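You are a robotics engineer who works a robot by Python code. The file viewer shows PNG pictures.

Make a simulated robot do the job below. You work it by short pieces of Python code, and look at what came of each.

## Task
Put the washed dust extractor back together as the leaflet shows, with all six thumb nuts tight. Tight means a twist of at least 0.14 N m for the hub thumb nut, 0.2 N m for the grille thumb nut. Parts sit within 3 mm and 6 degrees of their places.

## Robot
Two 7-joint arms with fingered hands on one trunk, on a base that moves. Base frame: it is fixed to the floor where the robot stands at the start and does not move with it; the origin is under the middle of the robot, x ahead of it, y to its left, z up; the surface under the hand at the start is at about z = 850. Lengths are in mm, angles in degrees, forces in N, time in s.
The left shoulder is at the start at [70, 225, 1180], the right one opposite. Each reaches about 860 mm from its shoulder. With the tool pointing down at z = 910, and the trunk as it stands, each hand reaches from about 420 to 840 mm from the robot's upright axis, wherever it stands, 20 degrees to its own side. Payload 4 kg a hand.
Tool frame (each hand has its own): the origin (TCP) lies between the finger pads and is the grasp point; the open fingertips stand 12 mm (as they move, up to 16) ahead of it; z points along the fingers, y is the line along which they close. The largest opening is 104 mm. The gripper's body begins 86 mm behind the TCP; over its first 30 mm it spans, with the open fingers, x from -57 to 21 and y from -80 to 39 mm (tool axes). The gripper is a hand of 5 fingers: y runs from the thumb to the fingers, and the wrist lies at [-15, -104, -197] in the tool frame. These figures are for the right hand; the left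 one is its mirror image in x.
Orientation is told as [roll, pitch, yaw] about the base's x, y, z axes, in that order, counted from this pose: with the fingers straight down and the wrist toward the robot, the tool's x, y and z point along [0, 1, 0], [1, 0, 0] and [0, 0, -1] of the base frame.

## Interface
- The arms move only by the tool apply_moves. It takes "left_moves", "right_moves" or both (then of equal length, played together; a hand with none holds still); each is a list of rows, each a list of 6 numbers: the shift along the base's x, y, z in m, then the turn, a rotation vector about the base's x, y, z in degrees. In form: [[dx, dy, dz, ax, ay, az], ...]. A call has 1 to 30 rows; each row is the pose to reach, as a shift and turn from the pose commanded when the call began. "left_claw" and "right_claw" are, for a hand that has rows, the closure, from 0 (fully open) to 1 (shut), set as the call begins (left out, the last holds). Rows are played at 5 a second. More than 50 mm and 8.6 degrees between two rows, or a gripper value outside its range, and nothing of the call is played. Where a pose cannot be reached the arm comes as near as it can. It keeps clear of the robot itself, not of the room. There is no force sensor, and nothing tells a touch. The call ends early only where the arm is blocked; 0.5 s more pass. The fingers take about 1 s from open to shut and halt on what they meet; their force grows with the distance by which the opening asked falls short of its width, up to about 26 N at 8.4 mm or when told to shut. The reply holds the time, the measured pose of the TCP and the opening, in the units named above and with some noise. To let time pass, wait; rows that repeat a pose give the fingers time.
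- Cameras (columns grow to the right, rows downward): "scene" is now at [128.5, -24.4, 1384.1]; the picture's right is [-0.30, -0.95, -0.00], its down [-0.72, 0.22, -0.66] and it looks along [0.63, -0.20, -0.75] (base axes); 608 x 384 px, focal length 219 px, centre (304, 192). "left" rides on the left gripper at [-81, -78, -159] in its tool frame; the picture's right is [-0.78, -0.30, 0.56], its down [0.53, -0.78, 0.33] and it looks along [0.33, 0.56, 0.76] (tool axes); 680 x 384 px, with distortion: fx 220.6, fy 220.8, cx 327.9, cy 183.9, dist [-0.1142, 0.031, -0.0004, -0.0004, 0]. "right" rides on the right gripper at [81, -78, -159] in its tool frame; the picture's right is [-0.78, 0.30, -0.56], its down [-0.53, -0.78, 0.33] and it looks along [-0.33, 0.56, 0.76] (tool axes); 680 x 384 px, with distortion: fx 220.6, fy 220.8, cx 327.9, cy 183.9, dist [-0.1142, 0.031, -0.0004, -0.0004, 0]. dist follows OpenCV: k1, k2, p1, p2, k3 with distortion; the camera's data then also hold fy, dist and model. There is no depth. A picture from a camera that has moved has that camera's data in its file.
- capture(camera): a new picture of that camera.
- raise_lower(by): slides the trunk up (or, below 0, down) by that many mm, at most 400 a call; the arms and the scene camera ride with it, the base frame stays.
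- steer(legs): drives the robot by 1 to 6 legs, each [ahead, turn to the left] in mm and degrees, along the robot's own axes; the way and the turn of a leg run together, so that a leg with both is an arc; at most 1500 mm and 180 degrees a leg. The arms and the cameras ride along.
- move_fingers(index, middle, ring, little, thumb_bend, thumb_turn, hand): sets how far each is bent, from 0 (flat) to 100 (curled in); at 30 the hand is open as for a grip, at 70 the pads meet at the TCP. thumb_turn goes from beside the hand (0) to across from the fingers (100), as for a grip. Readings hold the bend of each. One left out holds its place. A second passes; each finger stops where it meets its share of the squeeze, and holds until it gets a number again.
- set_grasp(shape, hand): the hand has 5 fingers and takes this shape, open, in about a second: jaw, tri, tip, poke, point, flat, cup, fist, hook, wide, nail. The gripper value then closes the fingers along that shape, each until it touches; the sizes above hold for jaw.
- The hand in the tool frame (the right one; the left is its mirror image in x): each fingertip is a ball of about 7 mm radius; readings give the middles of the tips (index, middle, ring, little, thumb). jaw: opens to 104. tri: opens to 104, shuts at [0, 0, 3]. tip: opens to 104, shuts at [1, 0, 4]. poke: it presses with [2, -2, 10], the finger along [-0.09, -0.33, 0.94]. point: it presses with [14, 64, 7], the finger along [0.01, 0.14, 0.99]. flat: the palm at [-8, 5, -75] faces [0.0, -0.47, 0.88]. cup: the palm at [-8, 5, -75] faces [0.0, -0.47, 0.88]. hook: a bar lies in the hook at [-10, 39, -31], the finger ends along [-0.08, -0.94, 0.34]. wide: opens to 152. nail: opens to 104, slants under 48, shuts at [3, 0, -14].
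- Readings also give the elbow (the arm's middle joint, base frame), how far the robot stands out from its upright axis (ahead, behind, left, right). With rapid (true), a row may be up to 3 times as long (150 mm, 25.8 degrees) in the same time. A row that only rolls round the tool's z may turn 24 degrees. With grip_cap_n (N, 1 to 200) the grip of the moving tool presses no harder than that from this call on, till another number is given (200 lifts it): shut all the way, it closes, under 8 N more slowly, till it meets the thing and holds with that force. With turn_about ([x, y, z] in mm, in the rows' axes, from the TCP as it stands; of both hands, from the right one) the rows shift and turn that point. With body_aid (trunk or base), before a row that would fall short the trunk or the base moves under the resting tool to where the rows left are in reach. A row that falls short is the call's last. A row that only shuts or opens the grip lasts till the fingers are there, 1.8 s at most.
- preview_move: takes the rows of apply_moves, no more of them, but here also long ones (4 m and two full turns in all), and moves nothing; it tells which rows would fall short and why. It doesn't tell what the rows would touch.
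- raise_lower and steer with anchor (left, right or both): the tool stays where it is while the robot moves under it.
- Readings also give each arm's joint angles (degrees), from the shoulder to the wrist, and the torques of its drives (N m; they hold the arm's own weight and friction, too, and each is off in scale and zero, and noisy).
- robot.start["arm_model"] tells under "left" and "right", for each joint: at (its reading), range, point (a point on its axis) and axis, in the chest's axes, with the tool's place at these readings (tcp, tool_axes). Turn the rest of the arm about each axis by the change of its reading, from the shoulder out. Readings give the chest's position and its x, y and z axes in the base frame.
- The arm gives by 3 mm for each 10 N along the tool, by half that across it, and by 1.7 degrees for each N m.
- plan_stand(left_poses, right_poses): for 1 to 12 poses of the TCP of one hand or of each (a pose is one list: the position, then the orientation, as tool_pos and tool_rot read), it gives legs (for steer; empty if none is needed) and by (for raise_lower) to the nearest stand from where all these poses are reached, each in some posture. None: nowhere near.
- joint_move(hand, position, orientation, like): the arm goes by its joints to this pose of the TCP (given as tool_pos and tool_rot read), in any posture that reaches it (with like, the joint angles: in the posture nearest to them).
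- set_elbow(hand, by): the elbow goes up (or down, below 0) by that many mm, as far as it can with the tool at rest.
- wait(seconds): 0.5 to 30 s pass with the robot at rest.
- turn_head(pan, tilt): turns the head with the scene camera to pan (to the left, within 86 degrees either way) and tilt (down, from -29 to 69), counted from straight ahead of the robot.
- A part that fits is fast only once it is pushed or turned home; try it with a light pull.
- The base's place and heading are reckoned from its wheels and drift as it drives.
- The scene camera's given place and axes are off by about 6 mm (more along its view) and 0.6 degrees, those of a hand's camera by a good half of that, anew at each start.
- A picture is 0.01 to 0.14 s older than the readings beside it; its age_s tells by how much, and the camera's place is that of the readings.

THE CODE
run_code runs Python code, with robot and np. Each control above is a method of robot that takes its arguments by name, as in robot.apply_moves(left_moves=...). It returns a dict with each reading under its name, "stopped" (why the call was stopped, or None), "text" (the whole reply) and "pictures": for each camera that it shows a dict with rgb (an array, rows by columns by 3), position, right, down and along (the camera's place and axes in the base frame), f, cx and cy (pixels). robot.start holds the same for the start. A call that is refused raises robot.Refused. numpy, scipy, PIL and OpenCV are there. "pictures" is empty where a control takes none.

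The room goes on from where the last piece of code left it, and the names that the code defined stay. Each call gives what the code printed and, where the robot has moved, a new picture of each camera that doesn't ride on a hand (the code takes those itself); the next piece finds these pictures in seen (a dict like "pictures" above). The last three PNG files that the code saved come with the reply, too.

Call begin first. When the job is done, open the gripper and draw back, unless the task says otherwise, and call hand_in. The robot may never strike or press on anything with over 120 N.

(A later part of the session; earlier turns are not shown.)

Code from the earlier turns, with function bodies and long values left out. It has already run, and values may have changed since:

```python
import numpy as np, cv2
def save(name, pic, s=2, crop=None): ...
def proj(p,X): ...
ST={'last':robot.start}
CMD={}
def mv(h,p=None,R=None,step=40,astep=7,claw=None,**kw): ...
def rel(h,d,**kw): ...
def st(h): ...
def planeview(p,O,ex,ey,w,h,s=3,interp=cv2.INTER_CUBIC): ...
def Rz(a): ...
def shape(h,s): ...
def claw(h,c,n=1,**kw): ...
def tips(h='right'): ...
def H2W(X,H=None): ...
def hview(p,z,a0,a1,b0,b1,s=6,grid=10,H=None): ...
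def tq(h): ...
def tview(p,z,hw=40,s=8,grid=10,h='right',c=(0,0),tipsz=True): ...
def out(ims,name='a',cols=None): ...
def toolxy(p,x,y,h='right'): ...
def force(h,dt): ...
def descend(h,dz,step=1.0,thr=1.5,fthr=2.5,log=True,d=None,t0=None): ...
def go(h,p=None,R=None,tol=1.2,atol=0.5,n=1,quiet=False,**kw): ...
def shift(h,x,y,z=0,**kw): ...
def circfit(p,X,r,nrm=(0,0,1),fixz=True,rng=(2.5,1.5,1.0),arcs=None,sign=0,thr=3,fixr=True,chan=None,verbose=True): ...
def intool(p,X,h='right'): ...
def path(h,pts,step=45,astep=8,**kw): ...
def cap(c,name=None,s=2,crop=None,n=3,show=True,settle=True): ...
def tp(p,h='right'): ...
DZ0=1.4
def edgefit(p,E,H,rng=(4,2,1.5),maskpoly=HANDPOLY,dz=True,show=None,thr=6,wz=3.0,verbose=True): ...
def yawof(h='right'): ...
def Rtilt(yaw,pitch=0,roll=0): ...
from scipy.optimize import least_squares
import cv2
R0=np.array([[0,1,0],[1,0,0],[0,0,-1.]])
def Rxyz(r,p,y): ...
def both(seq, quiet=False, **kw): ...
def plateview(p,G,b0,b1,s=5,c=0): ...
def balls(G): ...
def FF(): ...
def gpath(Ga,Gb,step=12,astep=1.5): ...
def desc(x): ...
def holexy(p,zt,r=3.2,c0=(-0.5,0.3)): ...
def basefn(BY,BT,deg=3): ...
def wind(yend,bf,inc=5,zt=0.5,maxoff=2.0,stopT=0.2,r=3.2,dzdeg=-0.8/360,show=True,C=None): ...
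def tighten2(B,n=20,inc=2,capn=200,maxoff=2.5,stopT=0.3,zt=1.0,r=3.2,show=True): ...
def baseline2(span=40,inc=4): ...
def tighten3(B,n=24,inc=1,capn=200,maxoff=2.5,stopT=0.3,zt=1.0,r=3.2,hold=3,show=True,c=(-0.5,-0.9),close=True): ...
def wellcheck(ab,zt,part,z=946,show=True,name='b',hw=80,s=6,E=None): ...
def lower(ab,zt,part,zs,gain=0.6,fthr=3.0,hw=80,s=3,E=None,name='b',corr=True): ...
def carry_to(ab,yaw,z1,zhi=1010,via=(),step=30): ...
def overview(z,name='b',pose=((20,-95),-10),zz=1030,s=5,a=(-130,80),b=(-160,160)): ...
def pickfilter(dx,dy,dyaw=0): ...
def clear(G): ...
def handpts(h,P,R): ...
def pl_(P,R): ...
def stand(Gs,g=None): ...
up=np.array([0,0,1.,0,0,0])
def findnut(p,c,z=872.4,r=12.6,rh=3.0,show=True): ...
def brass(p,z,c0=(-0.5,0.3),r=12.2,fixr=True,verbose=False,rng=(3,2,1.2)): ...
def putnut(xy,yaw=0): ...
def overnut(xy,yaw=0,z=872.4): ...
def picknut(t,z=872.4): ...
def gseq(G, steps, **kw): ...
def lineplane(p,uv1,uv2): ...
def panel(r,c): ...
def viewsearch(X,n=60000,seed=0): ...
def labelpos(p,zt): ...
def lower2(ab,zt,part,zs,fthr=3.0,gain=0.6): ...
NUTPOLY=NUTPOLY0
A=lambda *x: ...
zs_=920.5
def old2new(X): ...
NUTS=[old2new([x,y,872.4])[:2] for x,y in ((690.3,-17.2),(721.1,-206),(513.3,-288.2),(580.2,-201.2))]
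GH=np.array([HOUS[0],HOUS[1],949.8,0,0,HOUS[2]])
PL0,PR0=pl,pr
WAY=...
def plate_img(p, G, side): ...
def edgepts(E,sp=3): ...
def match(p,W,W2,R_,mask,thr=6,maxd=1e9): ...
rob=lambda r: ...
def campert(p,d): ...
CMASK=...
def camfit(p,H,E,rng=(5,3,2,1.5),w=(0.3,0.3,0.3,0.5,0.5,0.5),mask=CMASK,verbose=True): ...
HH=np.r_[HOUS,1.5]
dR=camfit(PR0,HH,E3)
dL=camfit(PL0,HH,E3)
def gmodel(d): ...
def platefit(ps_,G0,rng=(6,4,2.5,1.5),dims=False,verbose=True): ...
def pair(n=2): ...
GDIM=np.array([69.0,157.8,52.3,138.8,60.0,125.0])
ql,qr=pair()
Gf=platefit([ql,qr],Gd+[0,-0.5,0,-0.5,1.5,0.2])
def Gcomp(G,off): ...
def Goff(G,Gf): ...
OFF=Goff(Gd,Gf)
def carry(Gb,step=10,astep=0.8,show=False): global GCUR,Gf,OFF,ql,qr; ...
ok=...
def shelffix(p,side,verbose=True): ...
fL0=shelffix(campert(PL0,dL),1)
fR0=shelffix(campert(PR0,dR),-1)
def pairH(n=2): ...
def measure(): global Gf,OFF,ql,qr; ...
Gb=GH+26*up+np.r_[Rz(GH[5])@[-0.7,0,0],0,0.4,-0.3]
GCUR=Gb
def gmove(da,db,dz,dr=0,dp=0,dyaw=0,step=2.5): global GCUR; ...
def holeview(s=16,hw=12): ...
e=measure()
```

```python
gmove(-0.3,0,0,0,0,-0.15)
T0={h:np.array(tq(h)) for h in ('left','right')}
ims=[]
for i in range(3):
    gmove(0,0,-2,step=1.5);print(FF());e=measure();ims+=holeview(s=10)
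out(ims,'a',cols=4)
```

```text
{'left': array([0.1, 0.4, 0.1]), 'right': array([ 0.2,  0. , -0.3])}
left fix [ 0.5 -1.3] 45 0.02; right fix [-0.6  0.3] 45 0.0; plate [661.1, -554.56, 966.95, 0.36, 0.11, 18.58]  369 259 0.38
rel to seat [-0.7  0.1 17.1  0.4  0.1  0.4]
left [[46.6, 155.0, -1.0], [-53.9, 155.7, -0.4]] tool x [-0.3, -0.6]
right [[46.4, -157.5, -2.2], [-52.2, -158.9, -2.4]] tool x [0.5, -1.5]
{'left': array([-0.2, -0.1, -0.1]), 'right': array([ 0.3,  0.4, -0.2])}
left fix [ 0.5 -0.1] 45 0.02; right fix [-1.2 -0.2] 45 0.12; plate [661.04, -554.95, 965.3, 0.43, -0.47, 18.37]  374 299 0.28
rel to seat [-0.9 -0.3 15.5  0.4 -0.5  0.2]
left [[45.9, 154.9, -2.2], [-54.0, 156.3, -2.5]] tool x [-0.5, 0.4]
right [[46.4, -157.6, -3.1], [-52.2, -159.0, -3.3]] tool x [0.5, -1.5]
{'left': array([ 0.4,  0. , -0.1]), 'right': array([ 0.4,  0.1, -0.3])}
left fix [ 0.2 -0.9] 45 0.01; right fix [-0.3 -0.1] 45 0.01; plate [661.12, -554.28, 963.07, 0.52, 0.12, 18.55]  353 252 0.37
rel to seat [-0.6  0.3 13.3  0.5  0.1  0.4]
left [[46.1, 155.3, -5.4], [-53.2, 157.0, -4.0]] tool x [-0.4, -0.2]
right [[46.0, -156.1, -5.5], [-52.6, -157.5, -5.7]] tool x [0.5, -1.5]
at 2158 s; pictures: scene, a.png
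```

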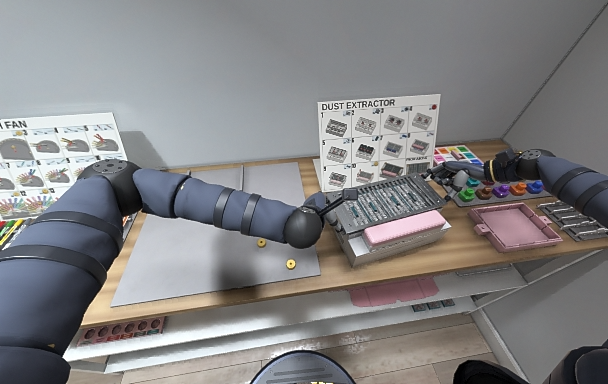

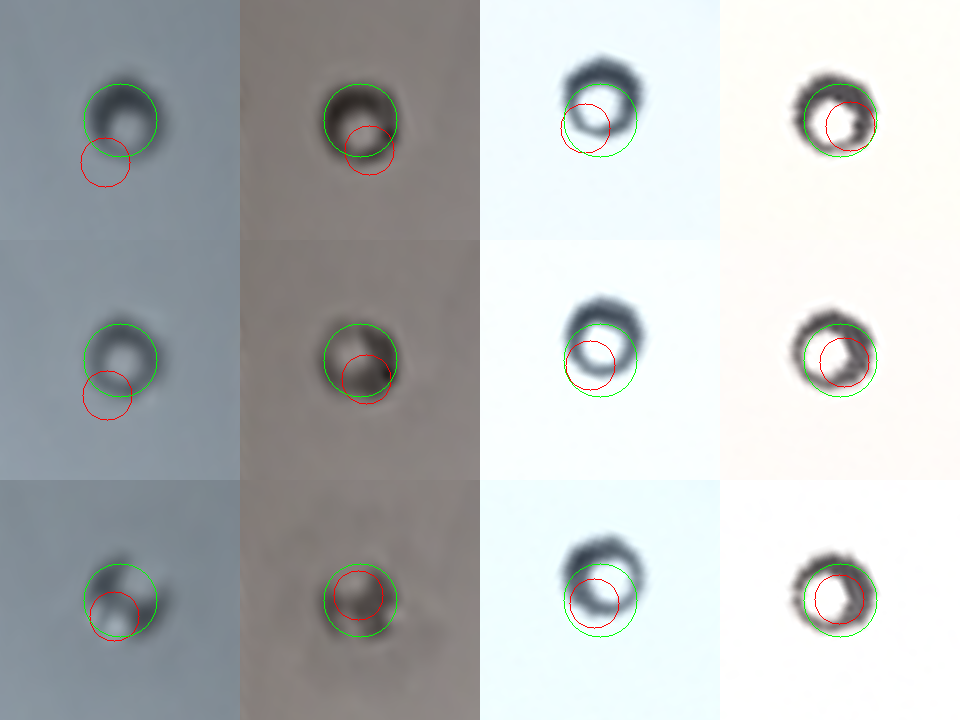

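```python
ims=[]
for dz in (-3,-3,-3,-2.5,-2):
    gmove(0,0,dz,step=1.5);F=FF();print(F);e=measure();ims+=holeview(s=7,hw=17)
    if max(np.linalg.norm(F['left']),np.linalg.norm(F['right']))>7: break
out(ims,'a',cols=4)
```

```text
{'left': array([-0.2,  0.4,  0.5]), 'right': array([ 0.8,  0.8, -0.8])}
left fix [-0.9 -0.8] 45 0.01; right fix [-1.  -0.8] 45 0.11; plate [662.25, -554.73, 960.2, 0.04, 0.92, 18.2]  347 288 0.3
rel to seat [ 0.3 -0.4 10.4  0.   0.9  0.1]
left [[48.4, 155.1, -8.7], [-52.3, 156.5, -7.4]] tool x [0.0, -0.1]
right [[46.7, -156.1, -8.3], [-52.0, -157.5, -8.3]] tool x [0.5, -1.5]
{'left': array([ 0.5, -0.6, -0.1]), 'right': array([ 1.4,  1.2, -0.8])}
left fix [ 0.3 -0.2] 45 0.01; right fix [-0.6  0.2] 45 0.01; plate [661.89, -554.77, 957.05, 0.19, 1.1, 18.17]  366 266 0.34
rel to seat [-0.  -0.4  7.2  0.2  1.1  0. ]
left [[47.2, 153.9, -12.5], [-54.1, 154.6, -11.5]] tool x [0.0, -0.4]
right [[45.9, -156.8, -11.8], [-52.7, -158.2, -11.8]] tool x [0.5, -1.5]
{'left': array([0.2, 0.4, 0.4]), 'right': array([ 1.3,  0.6, -0.7])}
left fix [-0.1 -1.4] 45 0.01; right fix [-1.6 -0.3] 45 0.12; plate [661.81, -554.85, 953.52, -0.02, 0.67, 18.14]  372 307 0.32
rel to seat [-0.1 -0.4  3.7 -0.   0.7 -0. ]
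left [[46.8, 155.5, -15.5], [-54.0, 155.8, -14.4]] tool x [0.4, -0.4]
right [[46.6, -157.6, -15.3], [-52.0, -159.0, -15.5]] tool x [0.5, -1.5]
{'left': array([ 1. , -0.8, -0.3]), 'right': array([ 1.3,  0.8, -0. ])}
left fix [-0.  -1.2] 45 0.02; right fix [-0.1 -0.4] 45 0.12; plate [661.72, -554.82, 953.21, -0.37, 0.52, 18.2]  374 307 0.29
rel to seat [-0.2 -0.3  3.4 -0.4  0.5  0.1]
left [[45.2, 156.4, -17.5], [-54.0, 156.8, -15.9]] tool x [0.6, -0.4]
right [[46.1, -156.0, -15.5], [-52.6, -157.4, -15.7]] tool x [0.5, -1.5]
{'left': array([ 1. , -1.2,  1. ]), 'right': array([0.9, 1.9, 0.5])}
left fix [ 0.1 -1.2] 45 0.01; right fix [-0.2 -0.5] 45 0.12; plate [661.8, -554.82, 952.81, -0.23, 0.52, 18.15]  367 307 0.28
rel to seat [-0.1 -0.4  3.  -0.2  0.5  0. ]
left [[44.6, 154.4, -19.8], [-54.6, 154.9, -18.2]] tool x [0.6, -0.4]
right [[46.3, -155.0, -18.4], [-52.3, -156.4, -18.6]] tool x [0.5, -1.5]
at 2166 s; pictures: scene, a.png
```

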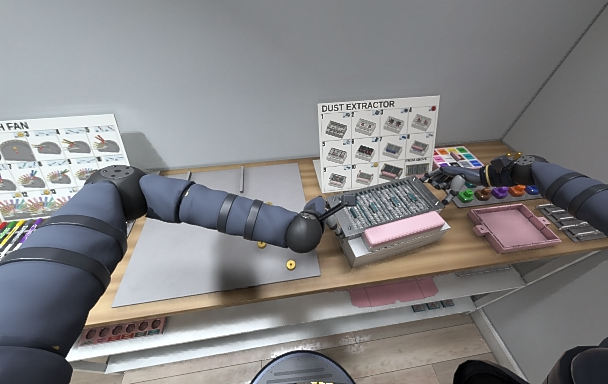

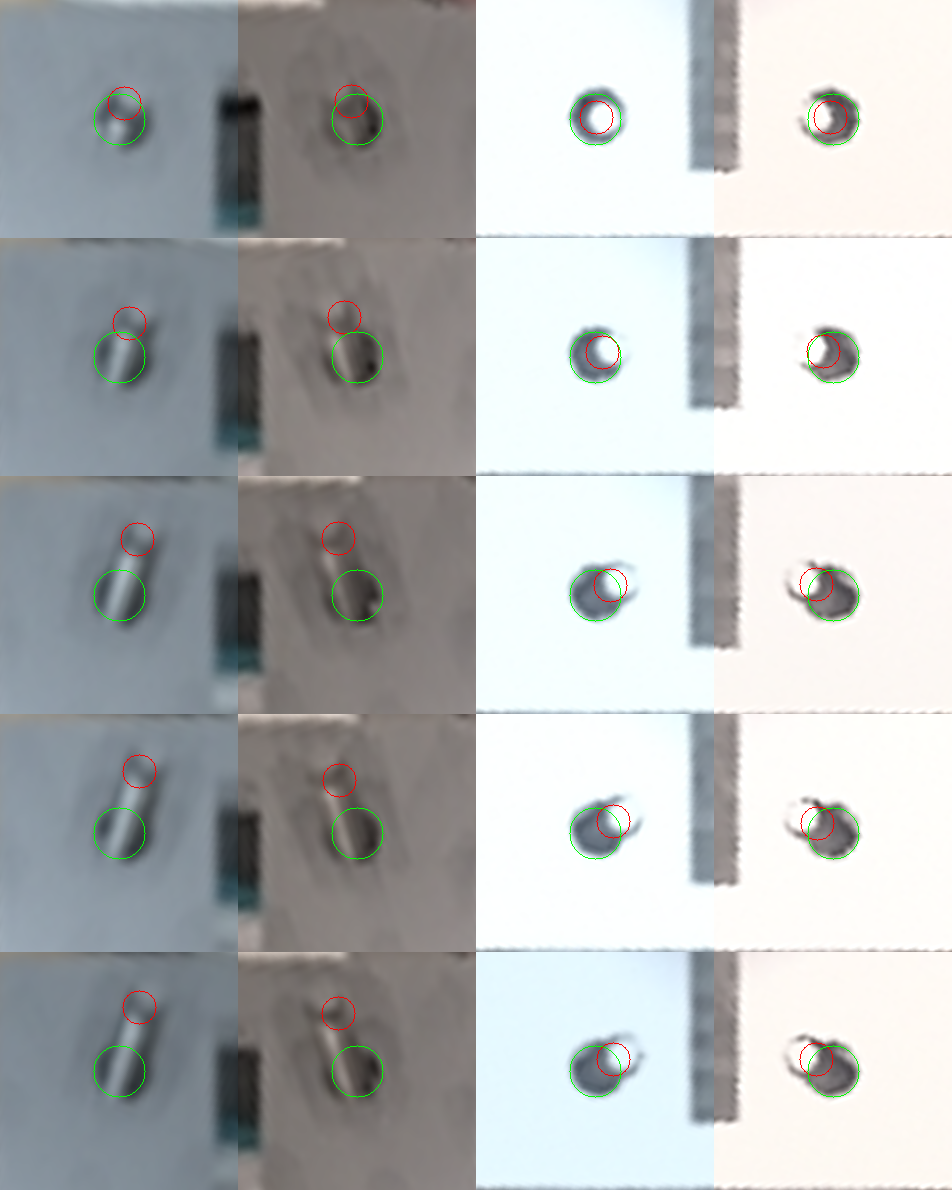

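```python
both(gseq(GCUR,8,gL=12,gR=12),quiet=True)
e=measure();save('r.png',qr,3,crop=(100,100,400,384))
both(gseq(GCUR,8,cL=55,cR=55),quiet=True)
path('left',[([560,-250,1060],Rxyz(0,0,12)@Rxyz(-25,0,0)@R0),([500,90,1120],Rtilt(0))],step=30,astep=5)
mv('right',CMD['right'][0]+[0,0,25],Rtilt(10),step=20,astep=5)
shape('right','tri');claw('right',0.62,3)
W=H2W((20,-100,0));mv('right',[W[0],W[1],1040],Rtilt(0))
p=cap('right','r2')
```

```text
left fix [ 0.8 -0.7] 45 0.01; right fix [ 0.1 -0.8] 45 0.01; plate [662.07, -554.95, 953.05, -0.32, 0.38, 18.19]  357 271 0.35
rel to seat [ 0.1 -0.6  3.2 -0.3  0.4  0.1]
left [[43.9, 173.5, -19.2], [-55.3, 174.0, -17.6]] tool x [0.6, -0.4]
right [[47.0, -174.8, -18.4], [-54.9, -174.7, -17.0]] tool x [0.2, 0.4]
left t 2175.2 pos [ 500.7   89.7 1118.4] rot [-0.1  0.  -0.1] err [ 0.7 -0.3 -1.6] aerr [-0.1  0.  -0.1] open 86.7 q [112.  97. -91. 130.  84. -75.  30.]
right t 2177.4 pos [ 713.7 -724.8 1031. ] rot [-0.1 -0.3  9.9] err [-0.2 -0.3  0.9] aerr [-0.  -0.3 -0.1] open 84.6 q [ 81.  80. -80.  98.  80. -55.  15.]
right t 2182.0 pos [ 712.2 -644.1 1039.8] rot [ 0.  -0.3  0.1] err [ 0.2 -0.9 -0.2] aerr [ 0.  -0.3  0.1] open 37.0 q [ 85.  74. -82. 108.  64. -65.  44.]
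at 2182 s; pictures: scene, r.png, r2.png
```

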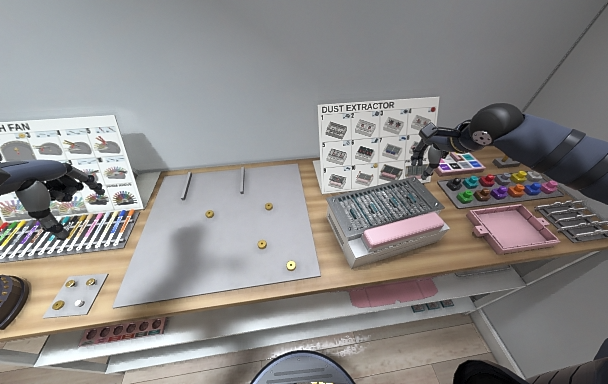

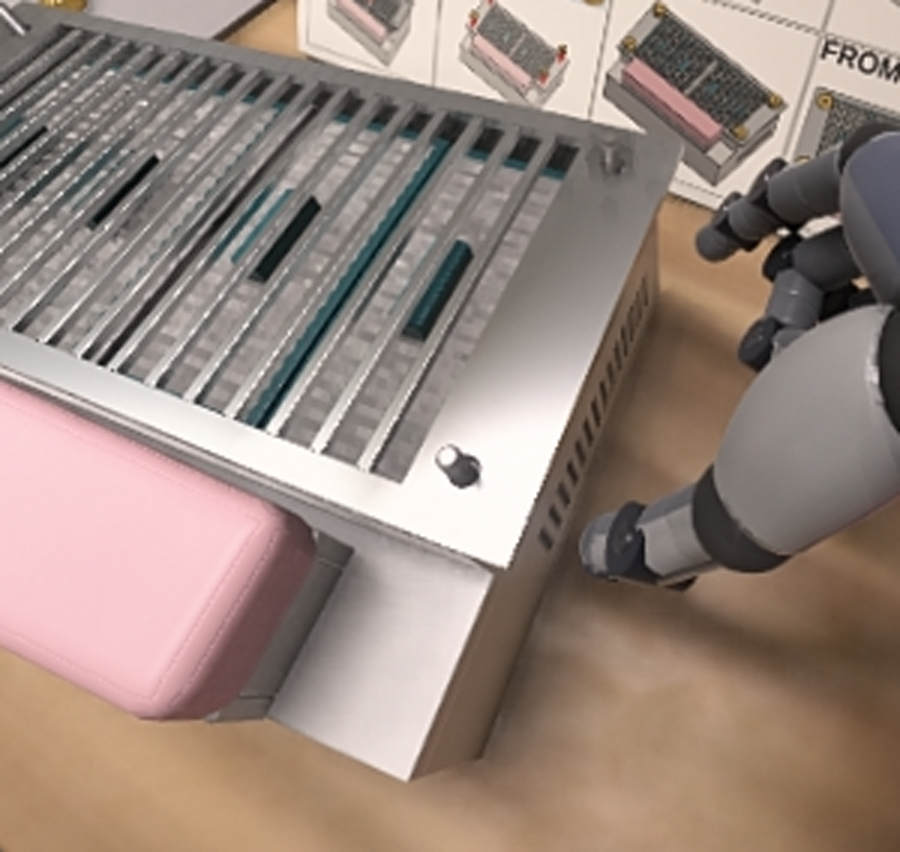

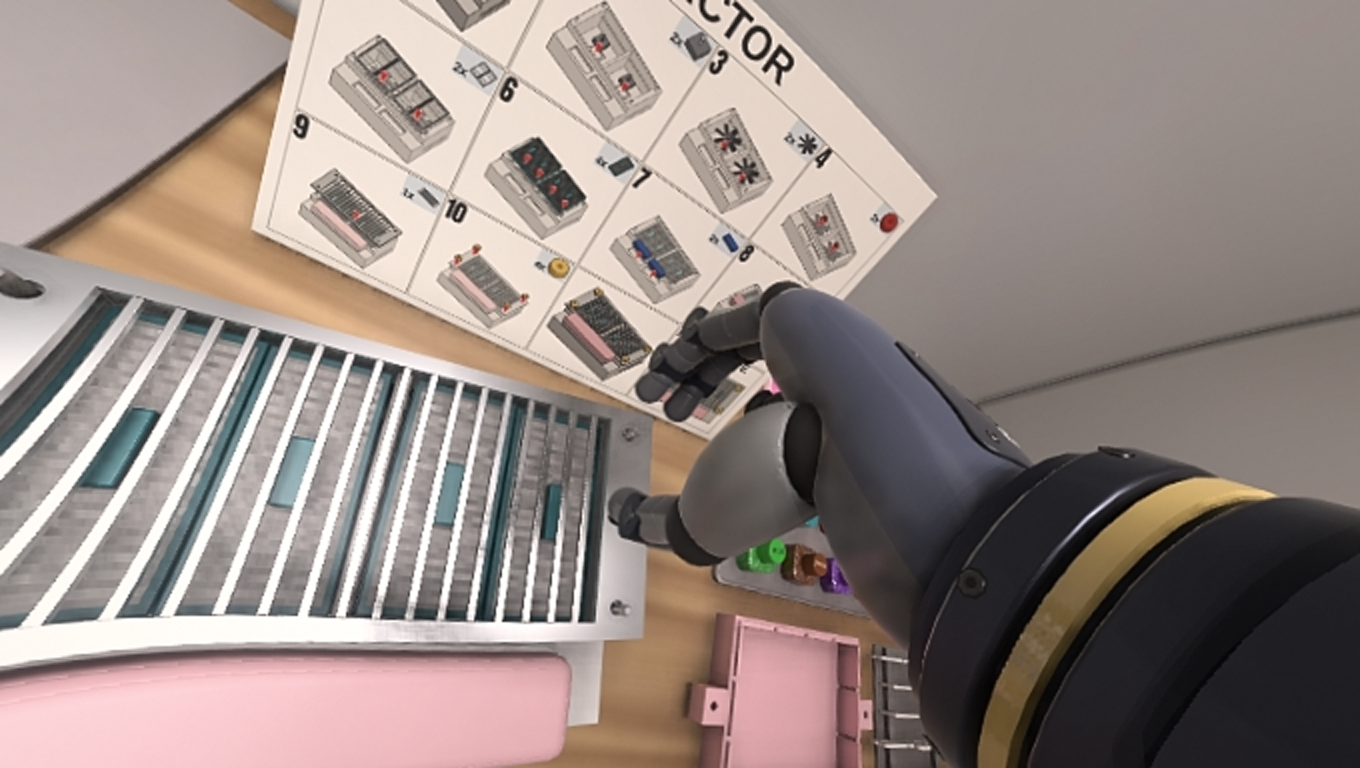

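```python
ZP=950.0
def pedges(z=ZP-DZ0):
    W,L,ha,hb,wa,wb=GDIM
    E=[(A(W,-L,z),A(W,L,z)),(A(-W,-L,z),A(W,-L,z)),(A(-W,L,z),A(W,L,z)),(A(-W,L,z),A(-W,122,z)),(A(-W,-L,z),A(-W,-122,z)),(A(-wa,wb,z),A(wa,wb,z)),(A(-wa,-wb,z),A(wa,-wb,z))]
    return E
STUD={'RB':(52.7,-138.9),'RF':(-52.7,-138.9),'LB':(52.7,138.9),'LF':(-52.7,138.9)}
W=H2W((*STUD['RB'],0));views=[];ims=[]
mv('right',[W[0],W[1],1010],Rtilt(60),step=25,astep=7)
for yaw in (60,5,-50,-100):
    go('right',[W[0],W[1],988],Rtilt(yaw),astep=7)
    p=cap('right');views.append(p);ims.append(tview(p,962.2,hw=30,s=8,tipsz=False))
out(ims,'a',cols=4)
Gs=platefit(views,np.r_[GH[:2],951,0,0,GH[5]],dims=True)
```

```text
right t 2185.0 pos [ 757.1 -669.8 1008.8] rot [ 0.2 -0.1 60. ] err [ 2.   0.2 -1.2] aerr [0.2 0.1 0. ] open 37.0 q [ 79.  62. -77.  69. 113. -68. -54.]
right t 2186.7 pos [ 755.  -671.4  988. ] rot [ 0.2 -0.1 59.8] err [-0.1 -1.4  0. ] aerr [ 0.2  0.1 -0.2] open 37.0 q [ 77.  62. -76.  69. 114. -66. -56.]
right t 2190.1 pos [ 755.9 -669.7  988.8] rot [ 0.1 -0.2  5. ] err [0.8 0.3 0.8] aerr [ 0.1 -0.2  0. ] open 37.0 q [ 83.  70. -88.  95.  69. -53.  32.]
right t 2193.6 pos [ 756.1 -671.7  988.1] rot [  0.   -0.1 -50.1] err [ 1.  -1.7  0.1] aerr [-0.1 -0.1 -0.1] open 37.0 q [ 84.  58. -88.  94.  49. -88.  93.]
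right t 2197.5 pos [ 755.8 -671.5  988.1] rot [   0.    -0.1 -100.1] err [ 0.7 -1.5  0.1] aerr [-0.1  0.  -0.1] open 37.0 q [  87.   42.  -90.   71.   61. -112.  130.]
plate [662.8, -555.83, 953.29, 0.11, -0.25, 18.17] [68.9, 155.5, 51.7, 137.2, 60.0, 123.6] 586 463 0.2
at 2198 s; pictures: scene, a.png
```

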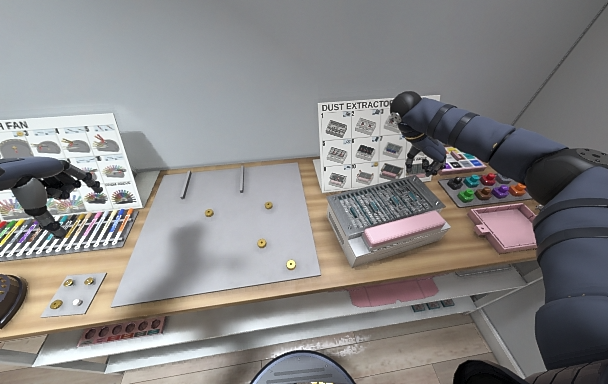

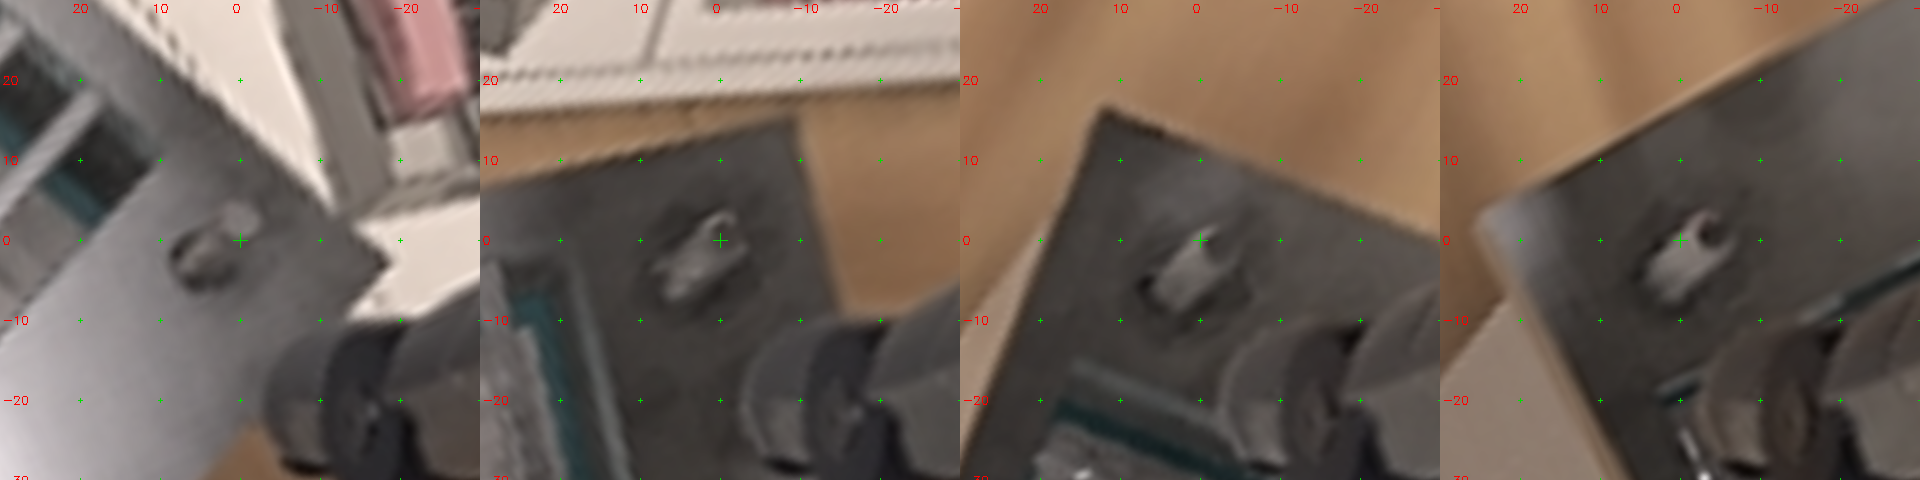

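```python
W=H2W((0,-141,0))
mv('right',[W[0],W[1],990],Rtilt(18),astep=8,quiet=True)
go('right',[W[0],W[1],969],Rtilt(18),step=8)
descend('right',10,step=0.7,thr=4,fthr=2.0)
p=cap('right');print(tp(p));tips()
rel('right',[0,0,30],step=10,quiet=True)
ps=cap('scene',n=6);out([cv2.resize(ps['rgb'][170:280,315:465],None,fx=10,fy=10,interpolation=cv2.INTER_LANCZOS4)],'a')
```

```text
right t 2203.6 pos [ 706.  -686.8  967.8] rot [ 0.   0.  17.9] err [ 0.3  1.6 -1.2] aerr [ 0.   0.  -0.1] open 37.0 q [ 83.  79. -92. 100.  80. -45.  12.]
p [ 706.3 -688.8  966.9] e [ 0.3 -2.  -0.2] F [-1.2  0.3  0.8] op 37.0
p [ 706.3 -688.9  966.8] e [ 0.3 -2.1  0.4] F [ 0.1  0.3 -0.3] op 37.0
p [ 706.3 -688.8  966.8] e [ 0.3 -2.   1.1] F [ 1.   0.3 -0.9] op 37.0
p [ 705.1 -687.7  966.7] e [-0.9 -0.9  1.7] F [ 0.6  0.2 -0.2] op 37.0
p [ 703.9 -687.7  965.1] e [-2.1 -0.9  0.8] F [0.1 0.4 0.2] op 37.0
p [ 705.4 -688.   963.6] e [-0.6 -1.2  0. ] F [-1.1  0.1  0.9] op 37.0
p [ 705.5 -688.2  963.5] e [-0.5 -1.4  0.6] F [-0.3 -0.1  0.1] op 37.0
p [ 705.7 -687.5  963.3] e [-0.3 -0.7  1.1] F [ 0.2 -0.1  0.9] op 37.0
p [ 705.7 -687.5  963.2] e [-0.3 -0.7  1.7] F [-1.1 -0.4  2.6] op 37.0
contact at [ 705.7 -687.5  963.2] F [-1.1 -0.4  2.6] e [-0.3 -0.7  1.7]
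[ 706.2 -687.1  963. ]
tri open 41.4 bend [55.0, 55.0, 95.0, 96.0, 52.0, 100.0] tips [[9.8, 26.7, 3.8], [-9.0, 27.2, 4.0], [-24.3, -8.4, -55.3], [-35.5, -8.8, -61.7], [-0.2, -28.0, 2.0]]
at 2210 s; pictures: scene, a.png
```

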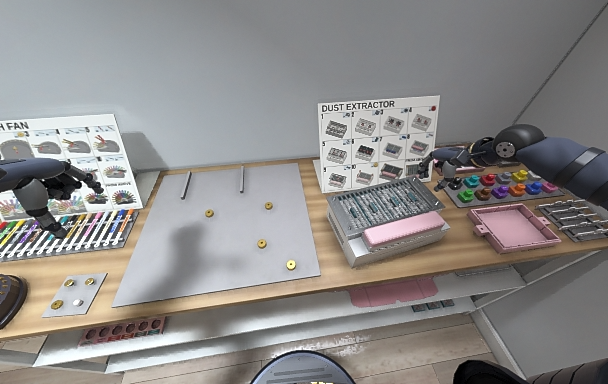

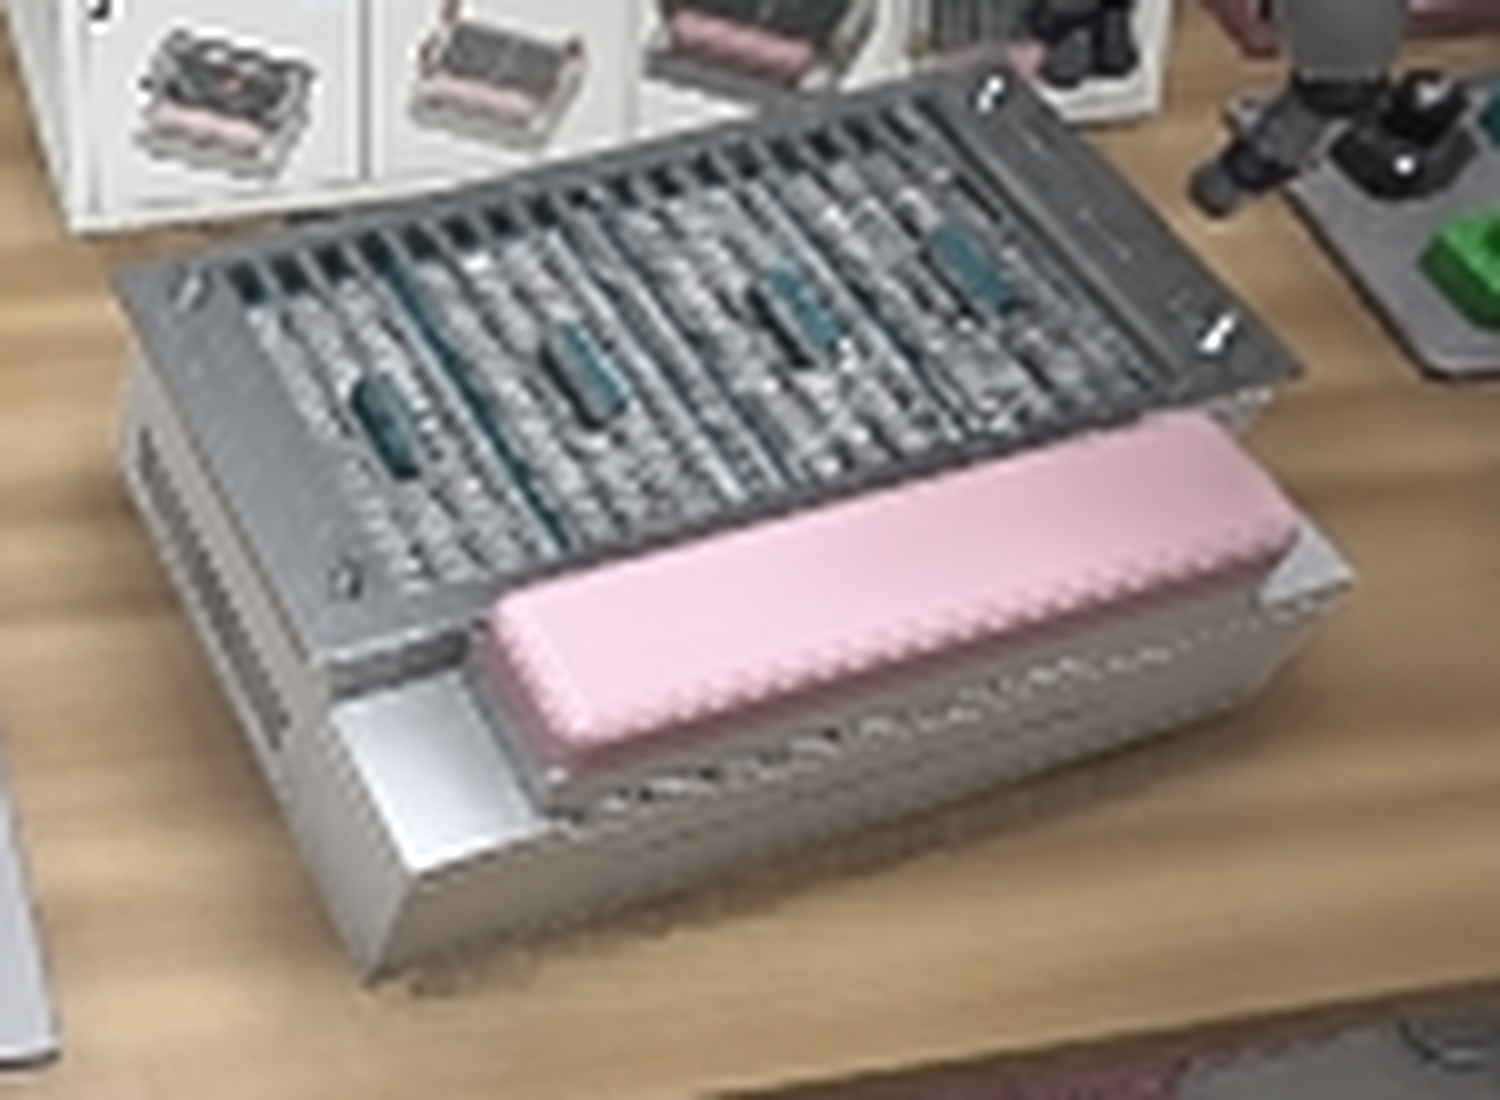

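```python
GDIM=np.array([68.9,156.2,51.9,137.8,60.0,124.0]);ZP=952.7
PLH=np.array([662.4,-555.2,18.17])
EP=pedges(ZP-DZ0)
def pfit(p,verbose=False,H=None):
    Hf=edgefit(p,EP,PLH if H is None else H,rng=(4,2,1.5),maskpoly=NUTPOLY,verbose=verbose,wz=6.0);p['Hf']=Hf;return Hf
def studview(views,ab,z,hw=9,s=25):
    ims=[]
    for p in views:
        Hf=p['Hf'];ims.append(hview(p,z+Hf[3]-DZ0,ab[0]-hw,ab[0]+hw,ab[1]-hw,ab[1]+hw,s=s,grid=2,H=Hf))
    return ims
for p in views: pfit(p,True)
out(studview(views,(52,-138),965.3),'a',cols=4)
```

```text
fit [663.31, -556.04, 18.06, 1.55] n 201 inl 187 med 0.13
fit [663.01, -555.21, 18.13, 1.44] n 141 inl 139 med 0.12
fit [662.35, -555.42, 18.35, 1.42] n 77 inl 76 med 0.14
fit [662.1, -555.16, 18.12, 1.4] n 45 inl 44 med 0.12
at 2210 s; pictures: a.png
```

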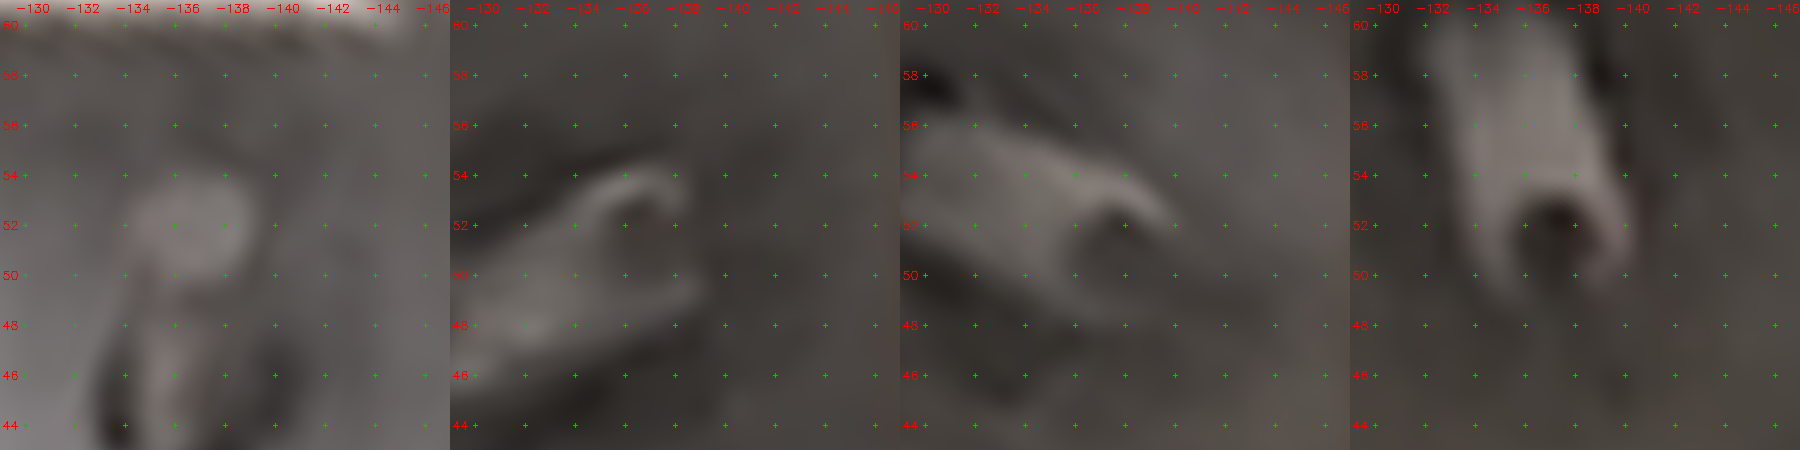

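```python
STUD['RB']=(51.3,-137.0);ZS=965.0
path('right',[([660,-500,1020],[0,0,18]),([590,-240,990],[0,0,20])],step=35,astep=6)
p,t=overnut(NUTS[3],20)
def picknut(t,z=872.4,capn=5):
    p=cap('right',n=1,settle=False)
    shift('right',t[0]+0.3,t[1]+0.3,880-tp(p)[2],step=15,quiet=True)
    p=cap('right');x=brass(p,z);t=intool(p,x);print(t)
    shift('right',t[0]+0.3,t[1]+0.3,872-tp(p)[2],step=5,quiet=True)
    descend('right',3.5,step=0.7,thr=4,fthr=2.0,log=False)
    p=cap('right',n=2);print('tcp',tp(p))
    rel('right',[0,0,0.7],quiet=True)
    claw('right',1.0,5,grip_cap_n=capn);tips()
    rel('right',[0,0,6],step=3,quiet=True);rel('right',[0,0,12],step=6,quiet=True)
    p=cap('right');tips()
    x=brass(p,tp(p)[2]+2,verbose=True);print(intool(p,x));return p
ims=[tview(p,872.4,hw=30,s=10)]
if np.abs(t[:2]).max()<5:
    p=picknut(t);ims.append(tview(p,tp(p)[2]+2,hw=30,s=10))
out(ims,'a')
```

```text
right t 2212.9 pos [ 589.6 -240.6  989.5] rot [-0.3 -0.1 19.7] err [-0.4 -0.6 -0.5] aerr [-0.2 -0.2 -0.3] open 39.2 q [ 88.  18. -94. 115.  49. -83.  86.]
circle [572.41, -199.37, 872.4, 12.2] n 30 med 0.08
[ -2.   -3.7 -42.2]
[-0.7  1.7 -9. ]
contact at [ 574.4 -198.1  869.7] F [0.2 0.7 3.7] e [0.8 0.7 1.3]
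tcp [ 574.3 -198.4  869.8]
tri open 12.5 bend [66.0, 67.0, 95.0, 96.0, 61.0, 100.0] tips [[8.7, 10.7, 3.9], [-8.6, 10.6, 3.9], [-24.4, -7.2, -55.9], [-36.0, -7.7, -62.1], [-1.4, -23.6, 4.1]]
tri open 12.6 bend [66.0, 66.0, 99.0, 100.0, 62.0, 100.0] tips [[8.7, 10.7, 3.9], [-8.9, 10.3, 5.9], [-24.8, -6.2, -61.9], [-36.2, -6.9, -67.1], [-1.0, -20.1, 2.7]]
circle [571.78, -200.27, 889.49, 12.2] n 33 med 0.19
[-0.4 -3.5  2. ]
at 2225 s; pictures: scene, a.png
```

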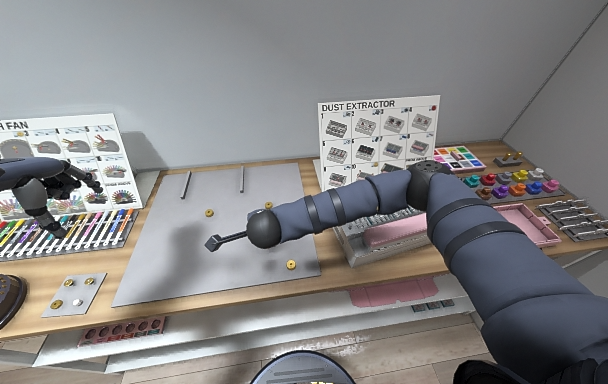

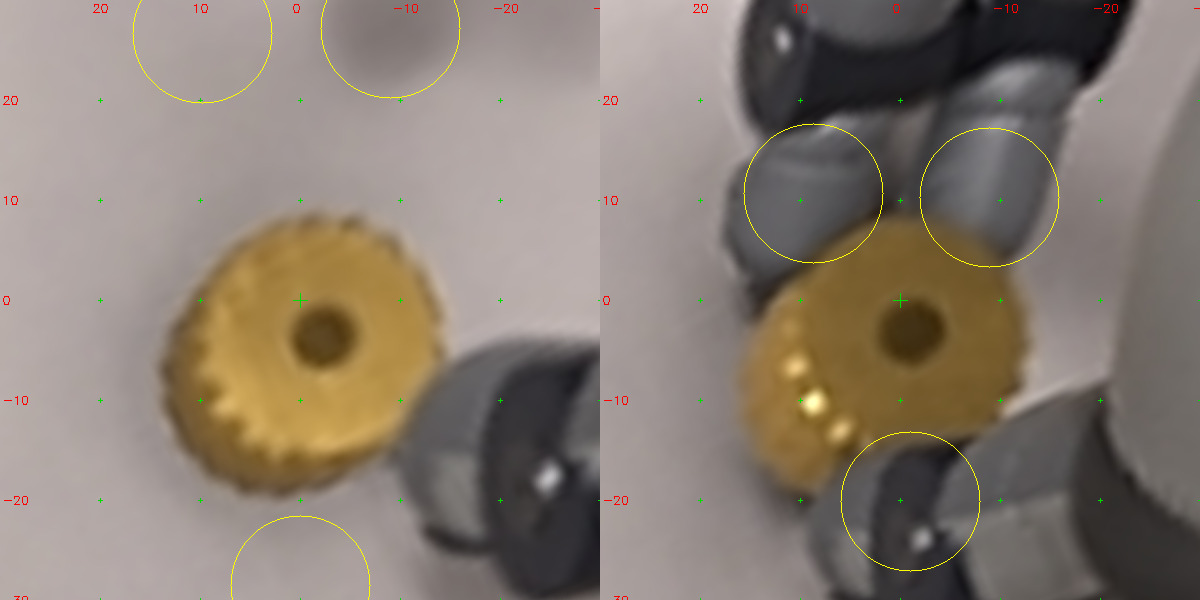

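```python
def zset(z,n=2):
    for i in range(n):
        p=cap('right',n=1);e=z-tp(p)[2]
        if abs(e)<0.4: break
        rel('right',[0,0,e],step=3,quiet=True)
    return p
def picknut(t,z=872.4,capn=5,zg=871.4):
    p=cap('right',n=1,settle=False)
    shift('right',t[0]+0.3,t[1]+0.3,879-tp(p)[2],step=15,quiet=True)
    p=cap('right');x=brass(p,z);t=intool(p,x);print(t)
    shift('right',t[0]+0.0,t[1]+0.3,zg+0.7-tp(p)[2],step=4,quiet=True)
    p=zset(zg);print('tcp',tp(p),intool(p,brass(p,z)))
    claw('right',1.0,5,grip_cap_n=capn);tips()
    rel('right',[0,0,6],step=3,quiet=True);rel('right',[0,0,12],step=6,quiet=True)
    p=cap('right');tips()
    x=brass(p,tp(p)[2]+z-zg,verbose=True);print(intool(p,x));return p
rel('right',[0,0,-15.5],step=4,quiet=True);zset(871.0,1)
claw('right',0.62,3);rel('right',[0,0,9],step=4,quiet=True)
p=cap('right');t=intool(p,brass(p,872.4,c0=(-1,-3),verbose=True));print(t)
p=picknut(t);out(tview(p,tp(p)[2]+1,hw=30,s=12),'a')
```

```text
circle [570.54, -199.93, 872.4, 12.2] n 35 med 0.15
[-0.4 -3.8 -7.4]
[ 0.5 -0.6 -7. ]
tcp [ 571.2 -199.9  871.6] [-0.9  0.6  0.8]
tri open 18.4 bend [63.0, 63.0, 100.0, 100.0, 63.0, 100.0] tips [[9.8, 16.7, 3.5], [-9.4, 16.1, 4.6], [-24.7, -7.4, -61.5], [-36.3, -8.2, -67.8], [0.3, -17.0, 3.0]]
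tri open 18.4 bend [63.0, 63.0, 100.0, 100.0, 63.0, 100.0] tips [[9.8, 16.7, 3.5], [-9.4, 16.1, 4.6], [-25.3, -6.0, -63.3], [-36.7, -5.4, -68.8], [0.3, -17.0, 3.0]]
circle [572.48, -201.47, 890.48, 12.2] n 35 med 0.21
[-1.3  1.6  1. ]
at 2236 s; pictures: scene, a.png
```

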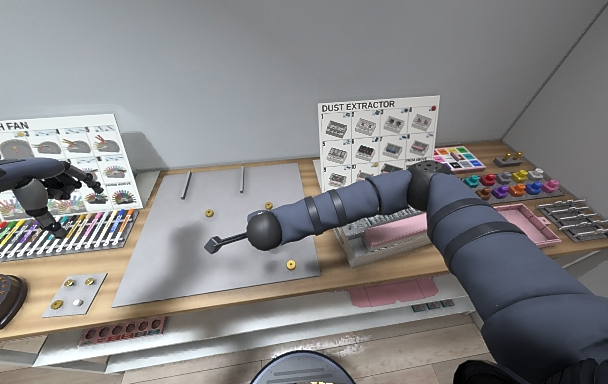

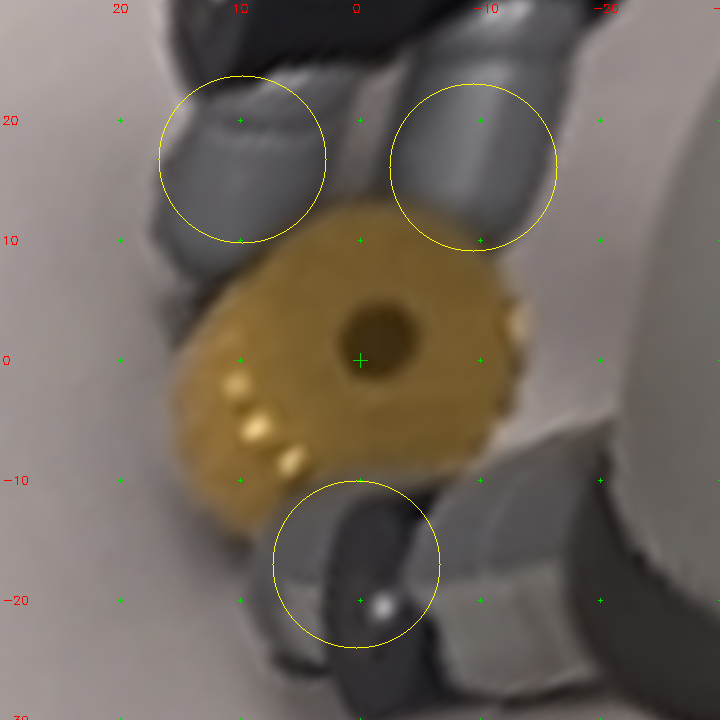

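```python
def nutpos(p,zt,c0=(-0.8,0.8)):
    z=tp(p)[2]+zt
    a=intool(p,brass(p,z,c0))[:2]
    X=np.r_[toolxy(p,*a)[:2],z]
    h=intool(p,circfit(p,X,3.15,rng=(1.5,1.2),sign=1,verbose=False,chan=lambda g:g[...,1]))[:2]
    return a,h
def studin(p,k,z=None):
    Hf=pfit(p);return intool(p,H2W((*STUD[k],ZS if z is None else z),Hf)+[0,0,Hf[3]-DZ0])
def align(k,zt,show=True,c0=(-0.8,0.8)):
    p=cap('right');a,h=nutpos(p,zt,c0);s=studin(p,k);d=s[:2]-(a+h)/2
    print('rim',np.round(a,1),'hole',np.round(h,1),'stud',np.round(s,1),'d',np.round(d,1),'fit',np.round(p['Hf'],1),'op',ST['last']['right_opening'])
    im=tview(p,tp(p)[2]+zt,26,8,tipsz=False);cv2.circle(im,(int((26-a[0])*8),int((26-a[1])*8)),int(12.2*8),(0,255,255),1)
    im2=tview(p,tp(p)[2]+s[2],26,8,tipsz=False);cv2.circle(im2,(int((26-s[0])*8),int((26-s[1])*8)),int(3*8),(255,0,255),1)
    if show: out([im,im2],'a')
    return d,p,[im,im2]
def tostud(k,yaw,z=990,zhi=1000):
    W=H2W((*STUD[k],0),PLH);P=CMD['right'][0];y0=yawof()
    path('right',[([P[0],P[1],zhi],[0,0,y0]),([W[0],W[1],zhi],[0,0,yaw]),([W[0],W[1],z],[0,0,yaw])],step=18,astep=4)
ZT=1.5
tostud('RB',60)
d,p,_=align('RB',ZT)
```

```text
right t 2243.6 pos [ 755.3 -668.1  992. ] rot [ 0.1  0.1 59.8] err [1.4 1.3 2. ] aerr [-0.   0.1 -0.2] open 19.1 q [ 84.  63. -86.  69. 118. -64. -56.]
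rim [-0.8  1.2] hole [-1.8  1.1] stud [  0.6  -0.9 -26. ] d [ 1.9 -2. ] fit [ 662.7 -554.6   18.1    1.6] op 19.1
at 2244 s; pictures: scene, a.png
```

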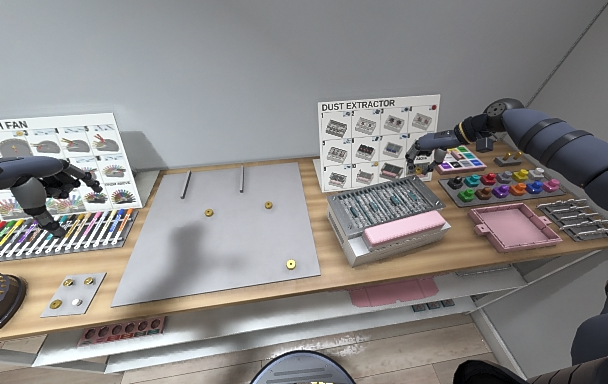

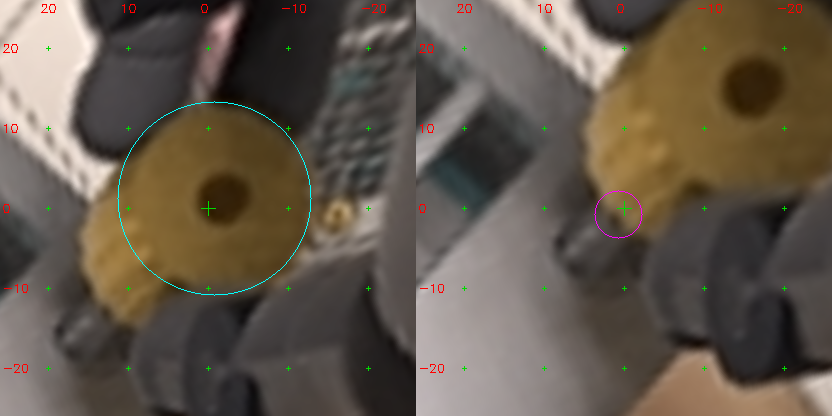

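```python
def align(k,zt,show=True,c0=(-1.2,0.9),pr_=True):
    p=cap('right');z=tp(p)[2]+zt
    h=intool(p,circfit(p,np.r_[toolxy(p,*c0)[:2],z],3.15,rng=(3,2,1.2),sign=1,verbose=False,chan=lambda g:g[...,1]))[:2]
    s=studin(p,k);d=s[:2]-h
    if pr_: print('hole',np.round(h,1),'stud',np.round(s,1),'d',np.round(d,1),'fit',np.round(p['Hf'],1),'op',ST['last']['right_opening'],'z',round(tp(p)[2],1))
    im=tview(p,z,24,5,tipsz=False);cv2.circle(im,(int((24-h[0])*5),int((24-h[1])*5)),int(3.15*5),(0,255,255),1)
    if show: out([im],'a')
    return d,p,im
def creep(k,zt,n=12,step=1.0,fthr=2.0):
    ims=[];hist=[tq('right')];d=np.zeros(2)
    for i in range(n):
        shift('right',*np.clip(0.6*d,-1,1),-step,quiet=True)
        d,p,im=align(k,zt,show=False);ims.append(im)
        ref=np.median(hist[-4:],0);t=tq('right');F=force('right',t-ref);hist.append(t);print('   F',np.round(F,1),'cmd',round(CMD['right'][0][2],1))
        if F[2]>fthr or np.linalg.norm(F)>2*fthr+1: break
    out(ims[-16:],'a',cols=8);return p
d,p,_=align('RB',ZT);shift('right',d[0],d[1],981-tp(p)[2],step=4,quiet=True)
d,p,_=align('RB',ZT);shift('right',0.8*d[0],0.8*d[1],979-tp(p)[2],step=4,quiet=True)
p=creep('RB',ZT,n=10)
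```

```text
hole [-1.8  1.1] stud [  0.5  -1.  -26. ] d [ 2.3 -2.1] fit [ 662.8 -554.6   18.1    1.5] op 19.1 z 991.1
hole [-1.   0.5] stud [ -1.6   0.2 -15.7] d [-0.6 -0.3] fit [ 662.6 -555.9   18.1    1.4] op 15.6 z 980.7
hole [-1.   0.5] stud [ -1.7   1.6 -13.4] d [-0.6  1. ] fit [ 661.7 -554.9   18.2    1.4] op 15.6 z 978.4
   F [ 0.6  0.3 -0.4] cmd 977.2
hole [-1.   0.5] stud [ -2.    0.6 -11.7] d [-0.9  0.1] fit [ 663.1 -554.5   18.1    1.4] op 15.6 z 976.7
   F [ 0.5  0.2 -0.2] cmd 976.2
hole [-1.3  0.6] stud [ -0.8   0.8 -11.4] d [0.5 0.2] fit [ 661.8 -555.    18.2    1.4] op 16.4 z 976.4
   F [-0.2  0.3  1.2] cmd 975.2
hole [-1.5  0.8] stud [ -1.    1.  -10.2] d [0.5 0.2] fit [ 662.9 -554.3   18.1    1.4] op 17.9 z 975.2
   F [ 0.  -0.2 -0.2] cmd 974.2
hole [-1.5  0.8] stud [-1.8  0.8 -8.4] d [-0.3 -0.1] fit [ 662.6 -554.4   18.1    1.4] op 17.9 z 973.4
   F [0.4 0.3 0.1] cmd 973.2
hole [-1.1  1.1] stud [-1.4  0.7 -8.1] d [-0.3 -0.4] fit [ 662.5 -554.4   18.2    1.4] op 18.6 z 973.2
   F [ 0.3 -0.2  0.2] cmd 972.2
hole [-1.1  0.6] stud [-1.3  0.7 -6.5] d [-0.2  0.1] fit [ 661.8 -555.5   18.2    1.4] op 17.5 z 971.4
   F [ 0.1  0.  -0.5] cmd 971.2
hole [-1.4  0.9] stud [-0.4  1.1 -4.6] d [1.  0.2] fit [ 661.9 -555.5   18.2    1.4] op 17.8 z 969.6
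   F [-0.3 -0.2  0.3] cmd 970.2
hole [-1.5  0.9] stud [-0.5  1.  -4.7] d [1.  0.2] fit [ 661.9 -555.5   18.3    1.3] op 17.8 z 969.6
   F [ 0.   0.2 -0.3] cmd 969.2
hole [-1.5  0.9] stud [-2.   0.4 -4.4] d [-0.5 -0.5] fit [ 662.2 -554.6   18.1    1.4] op 17.8 z 969.5
   F [ 0.3  0.2 -0.1] cmd 968.2
at 2256 s; pictures: scene, a.png
```

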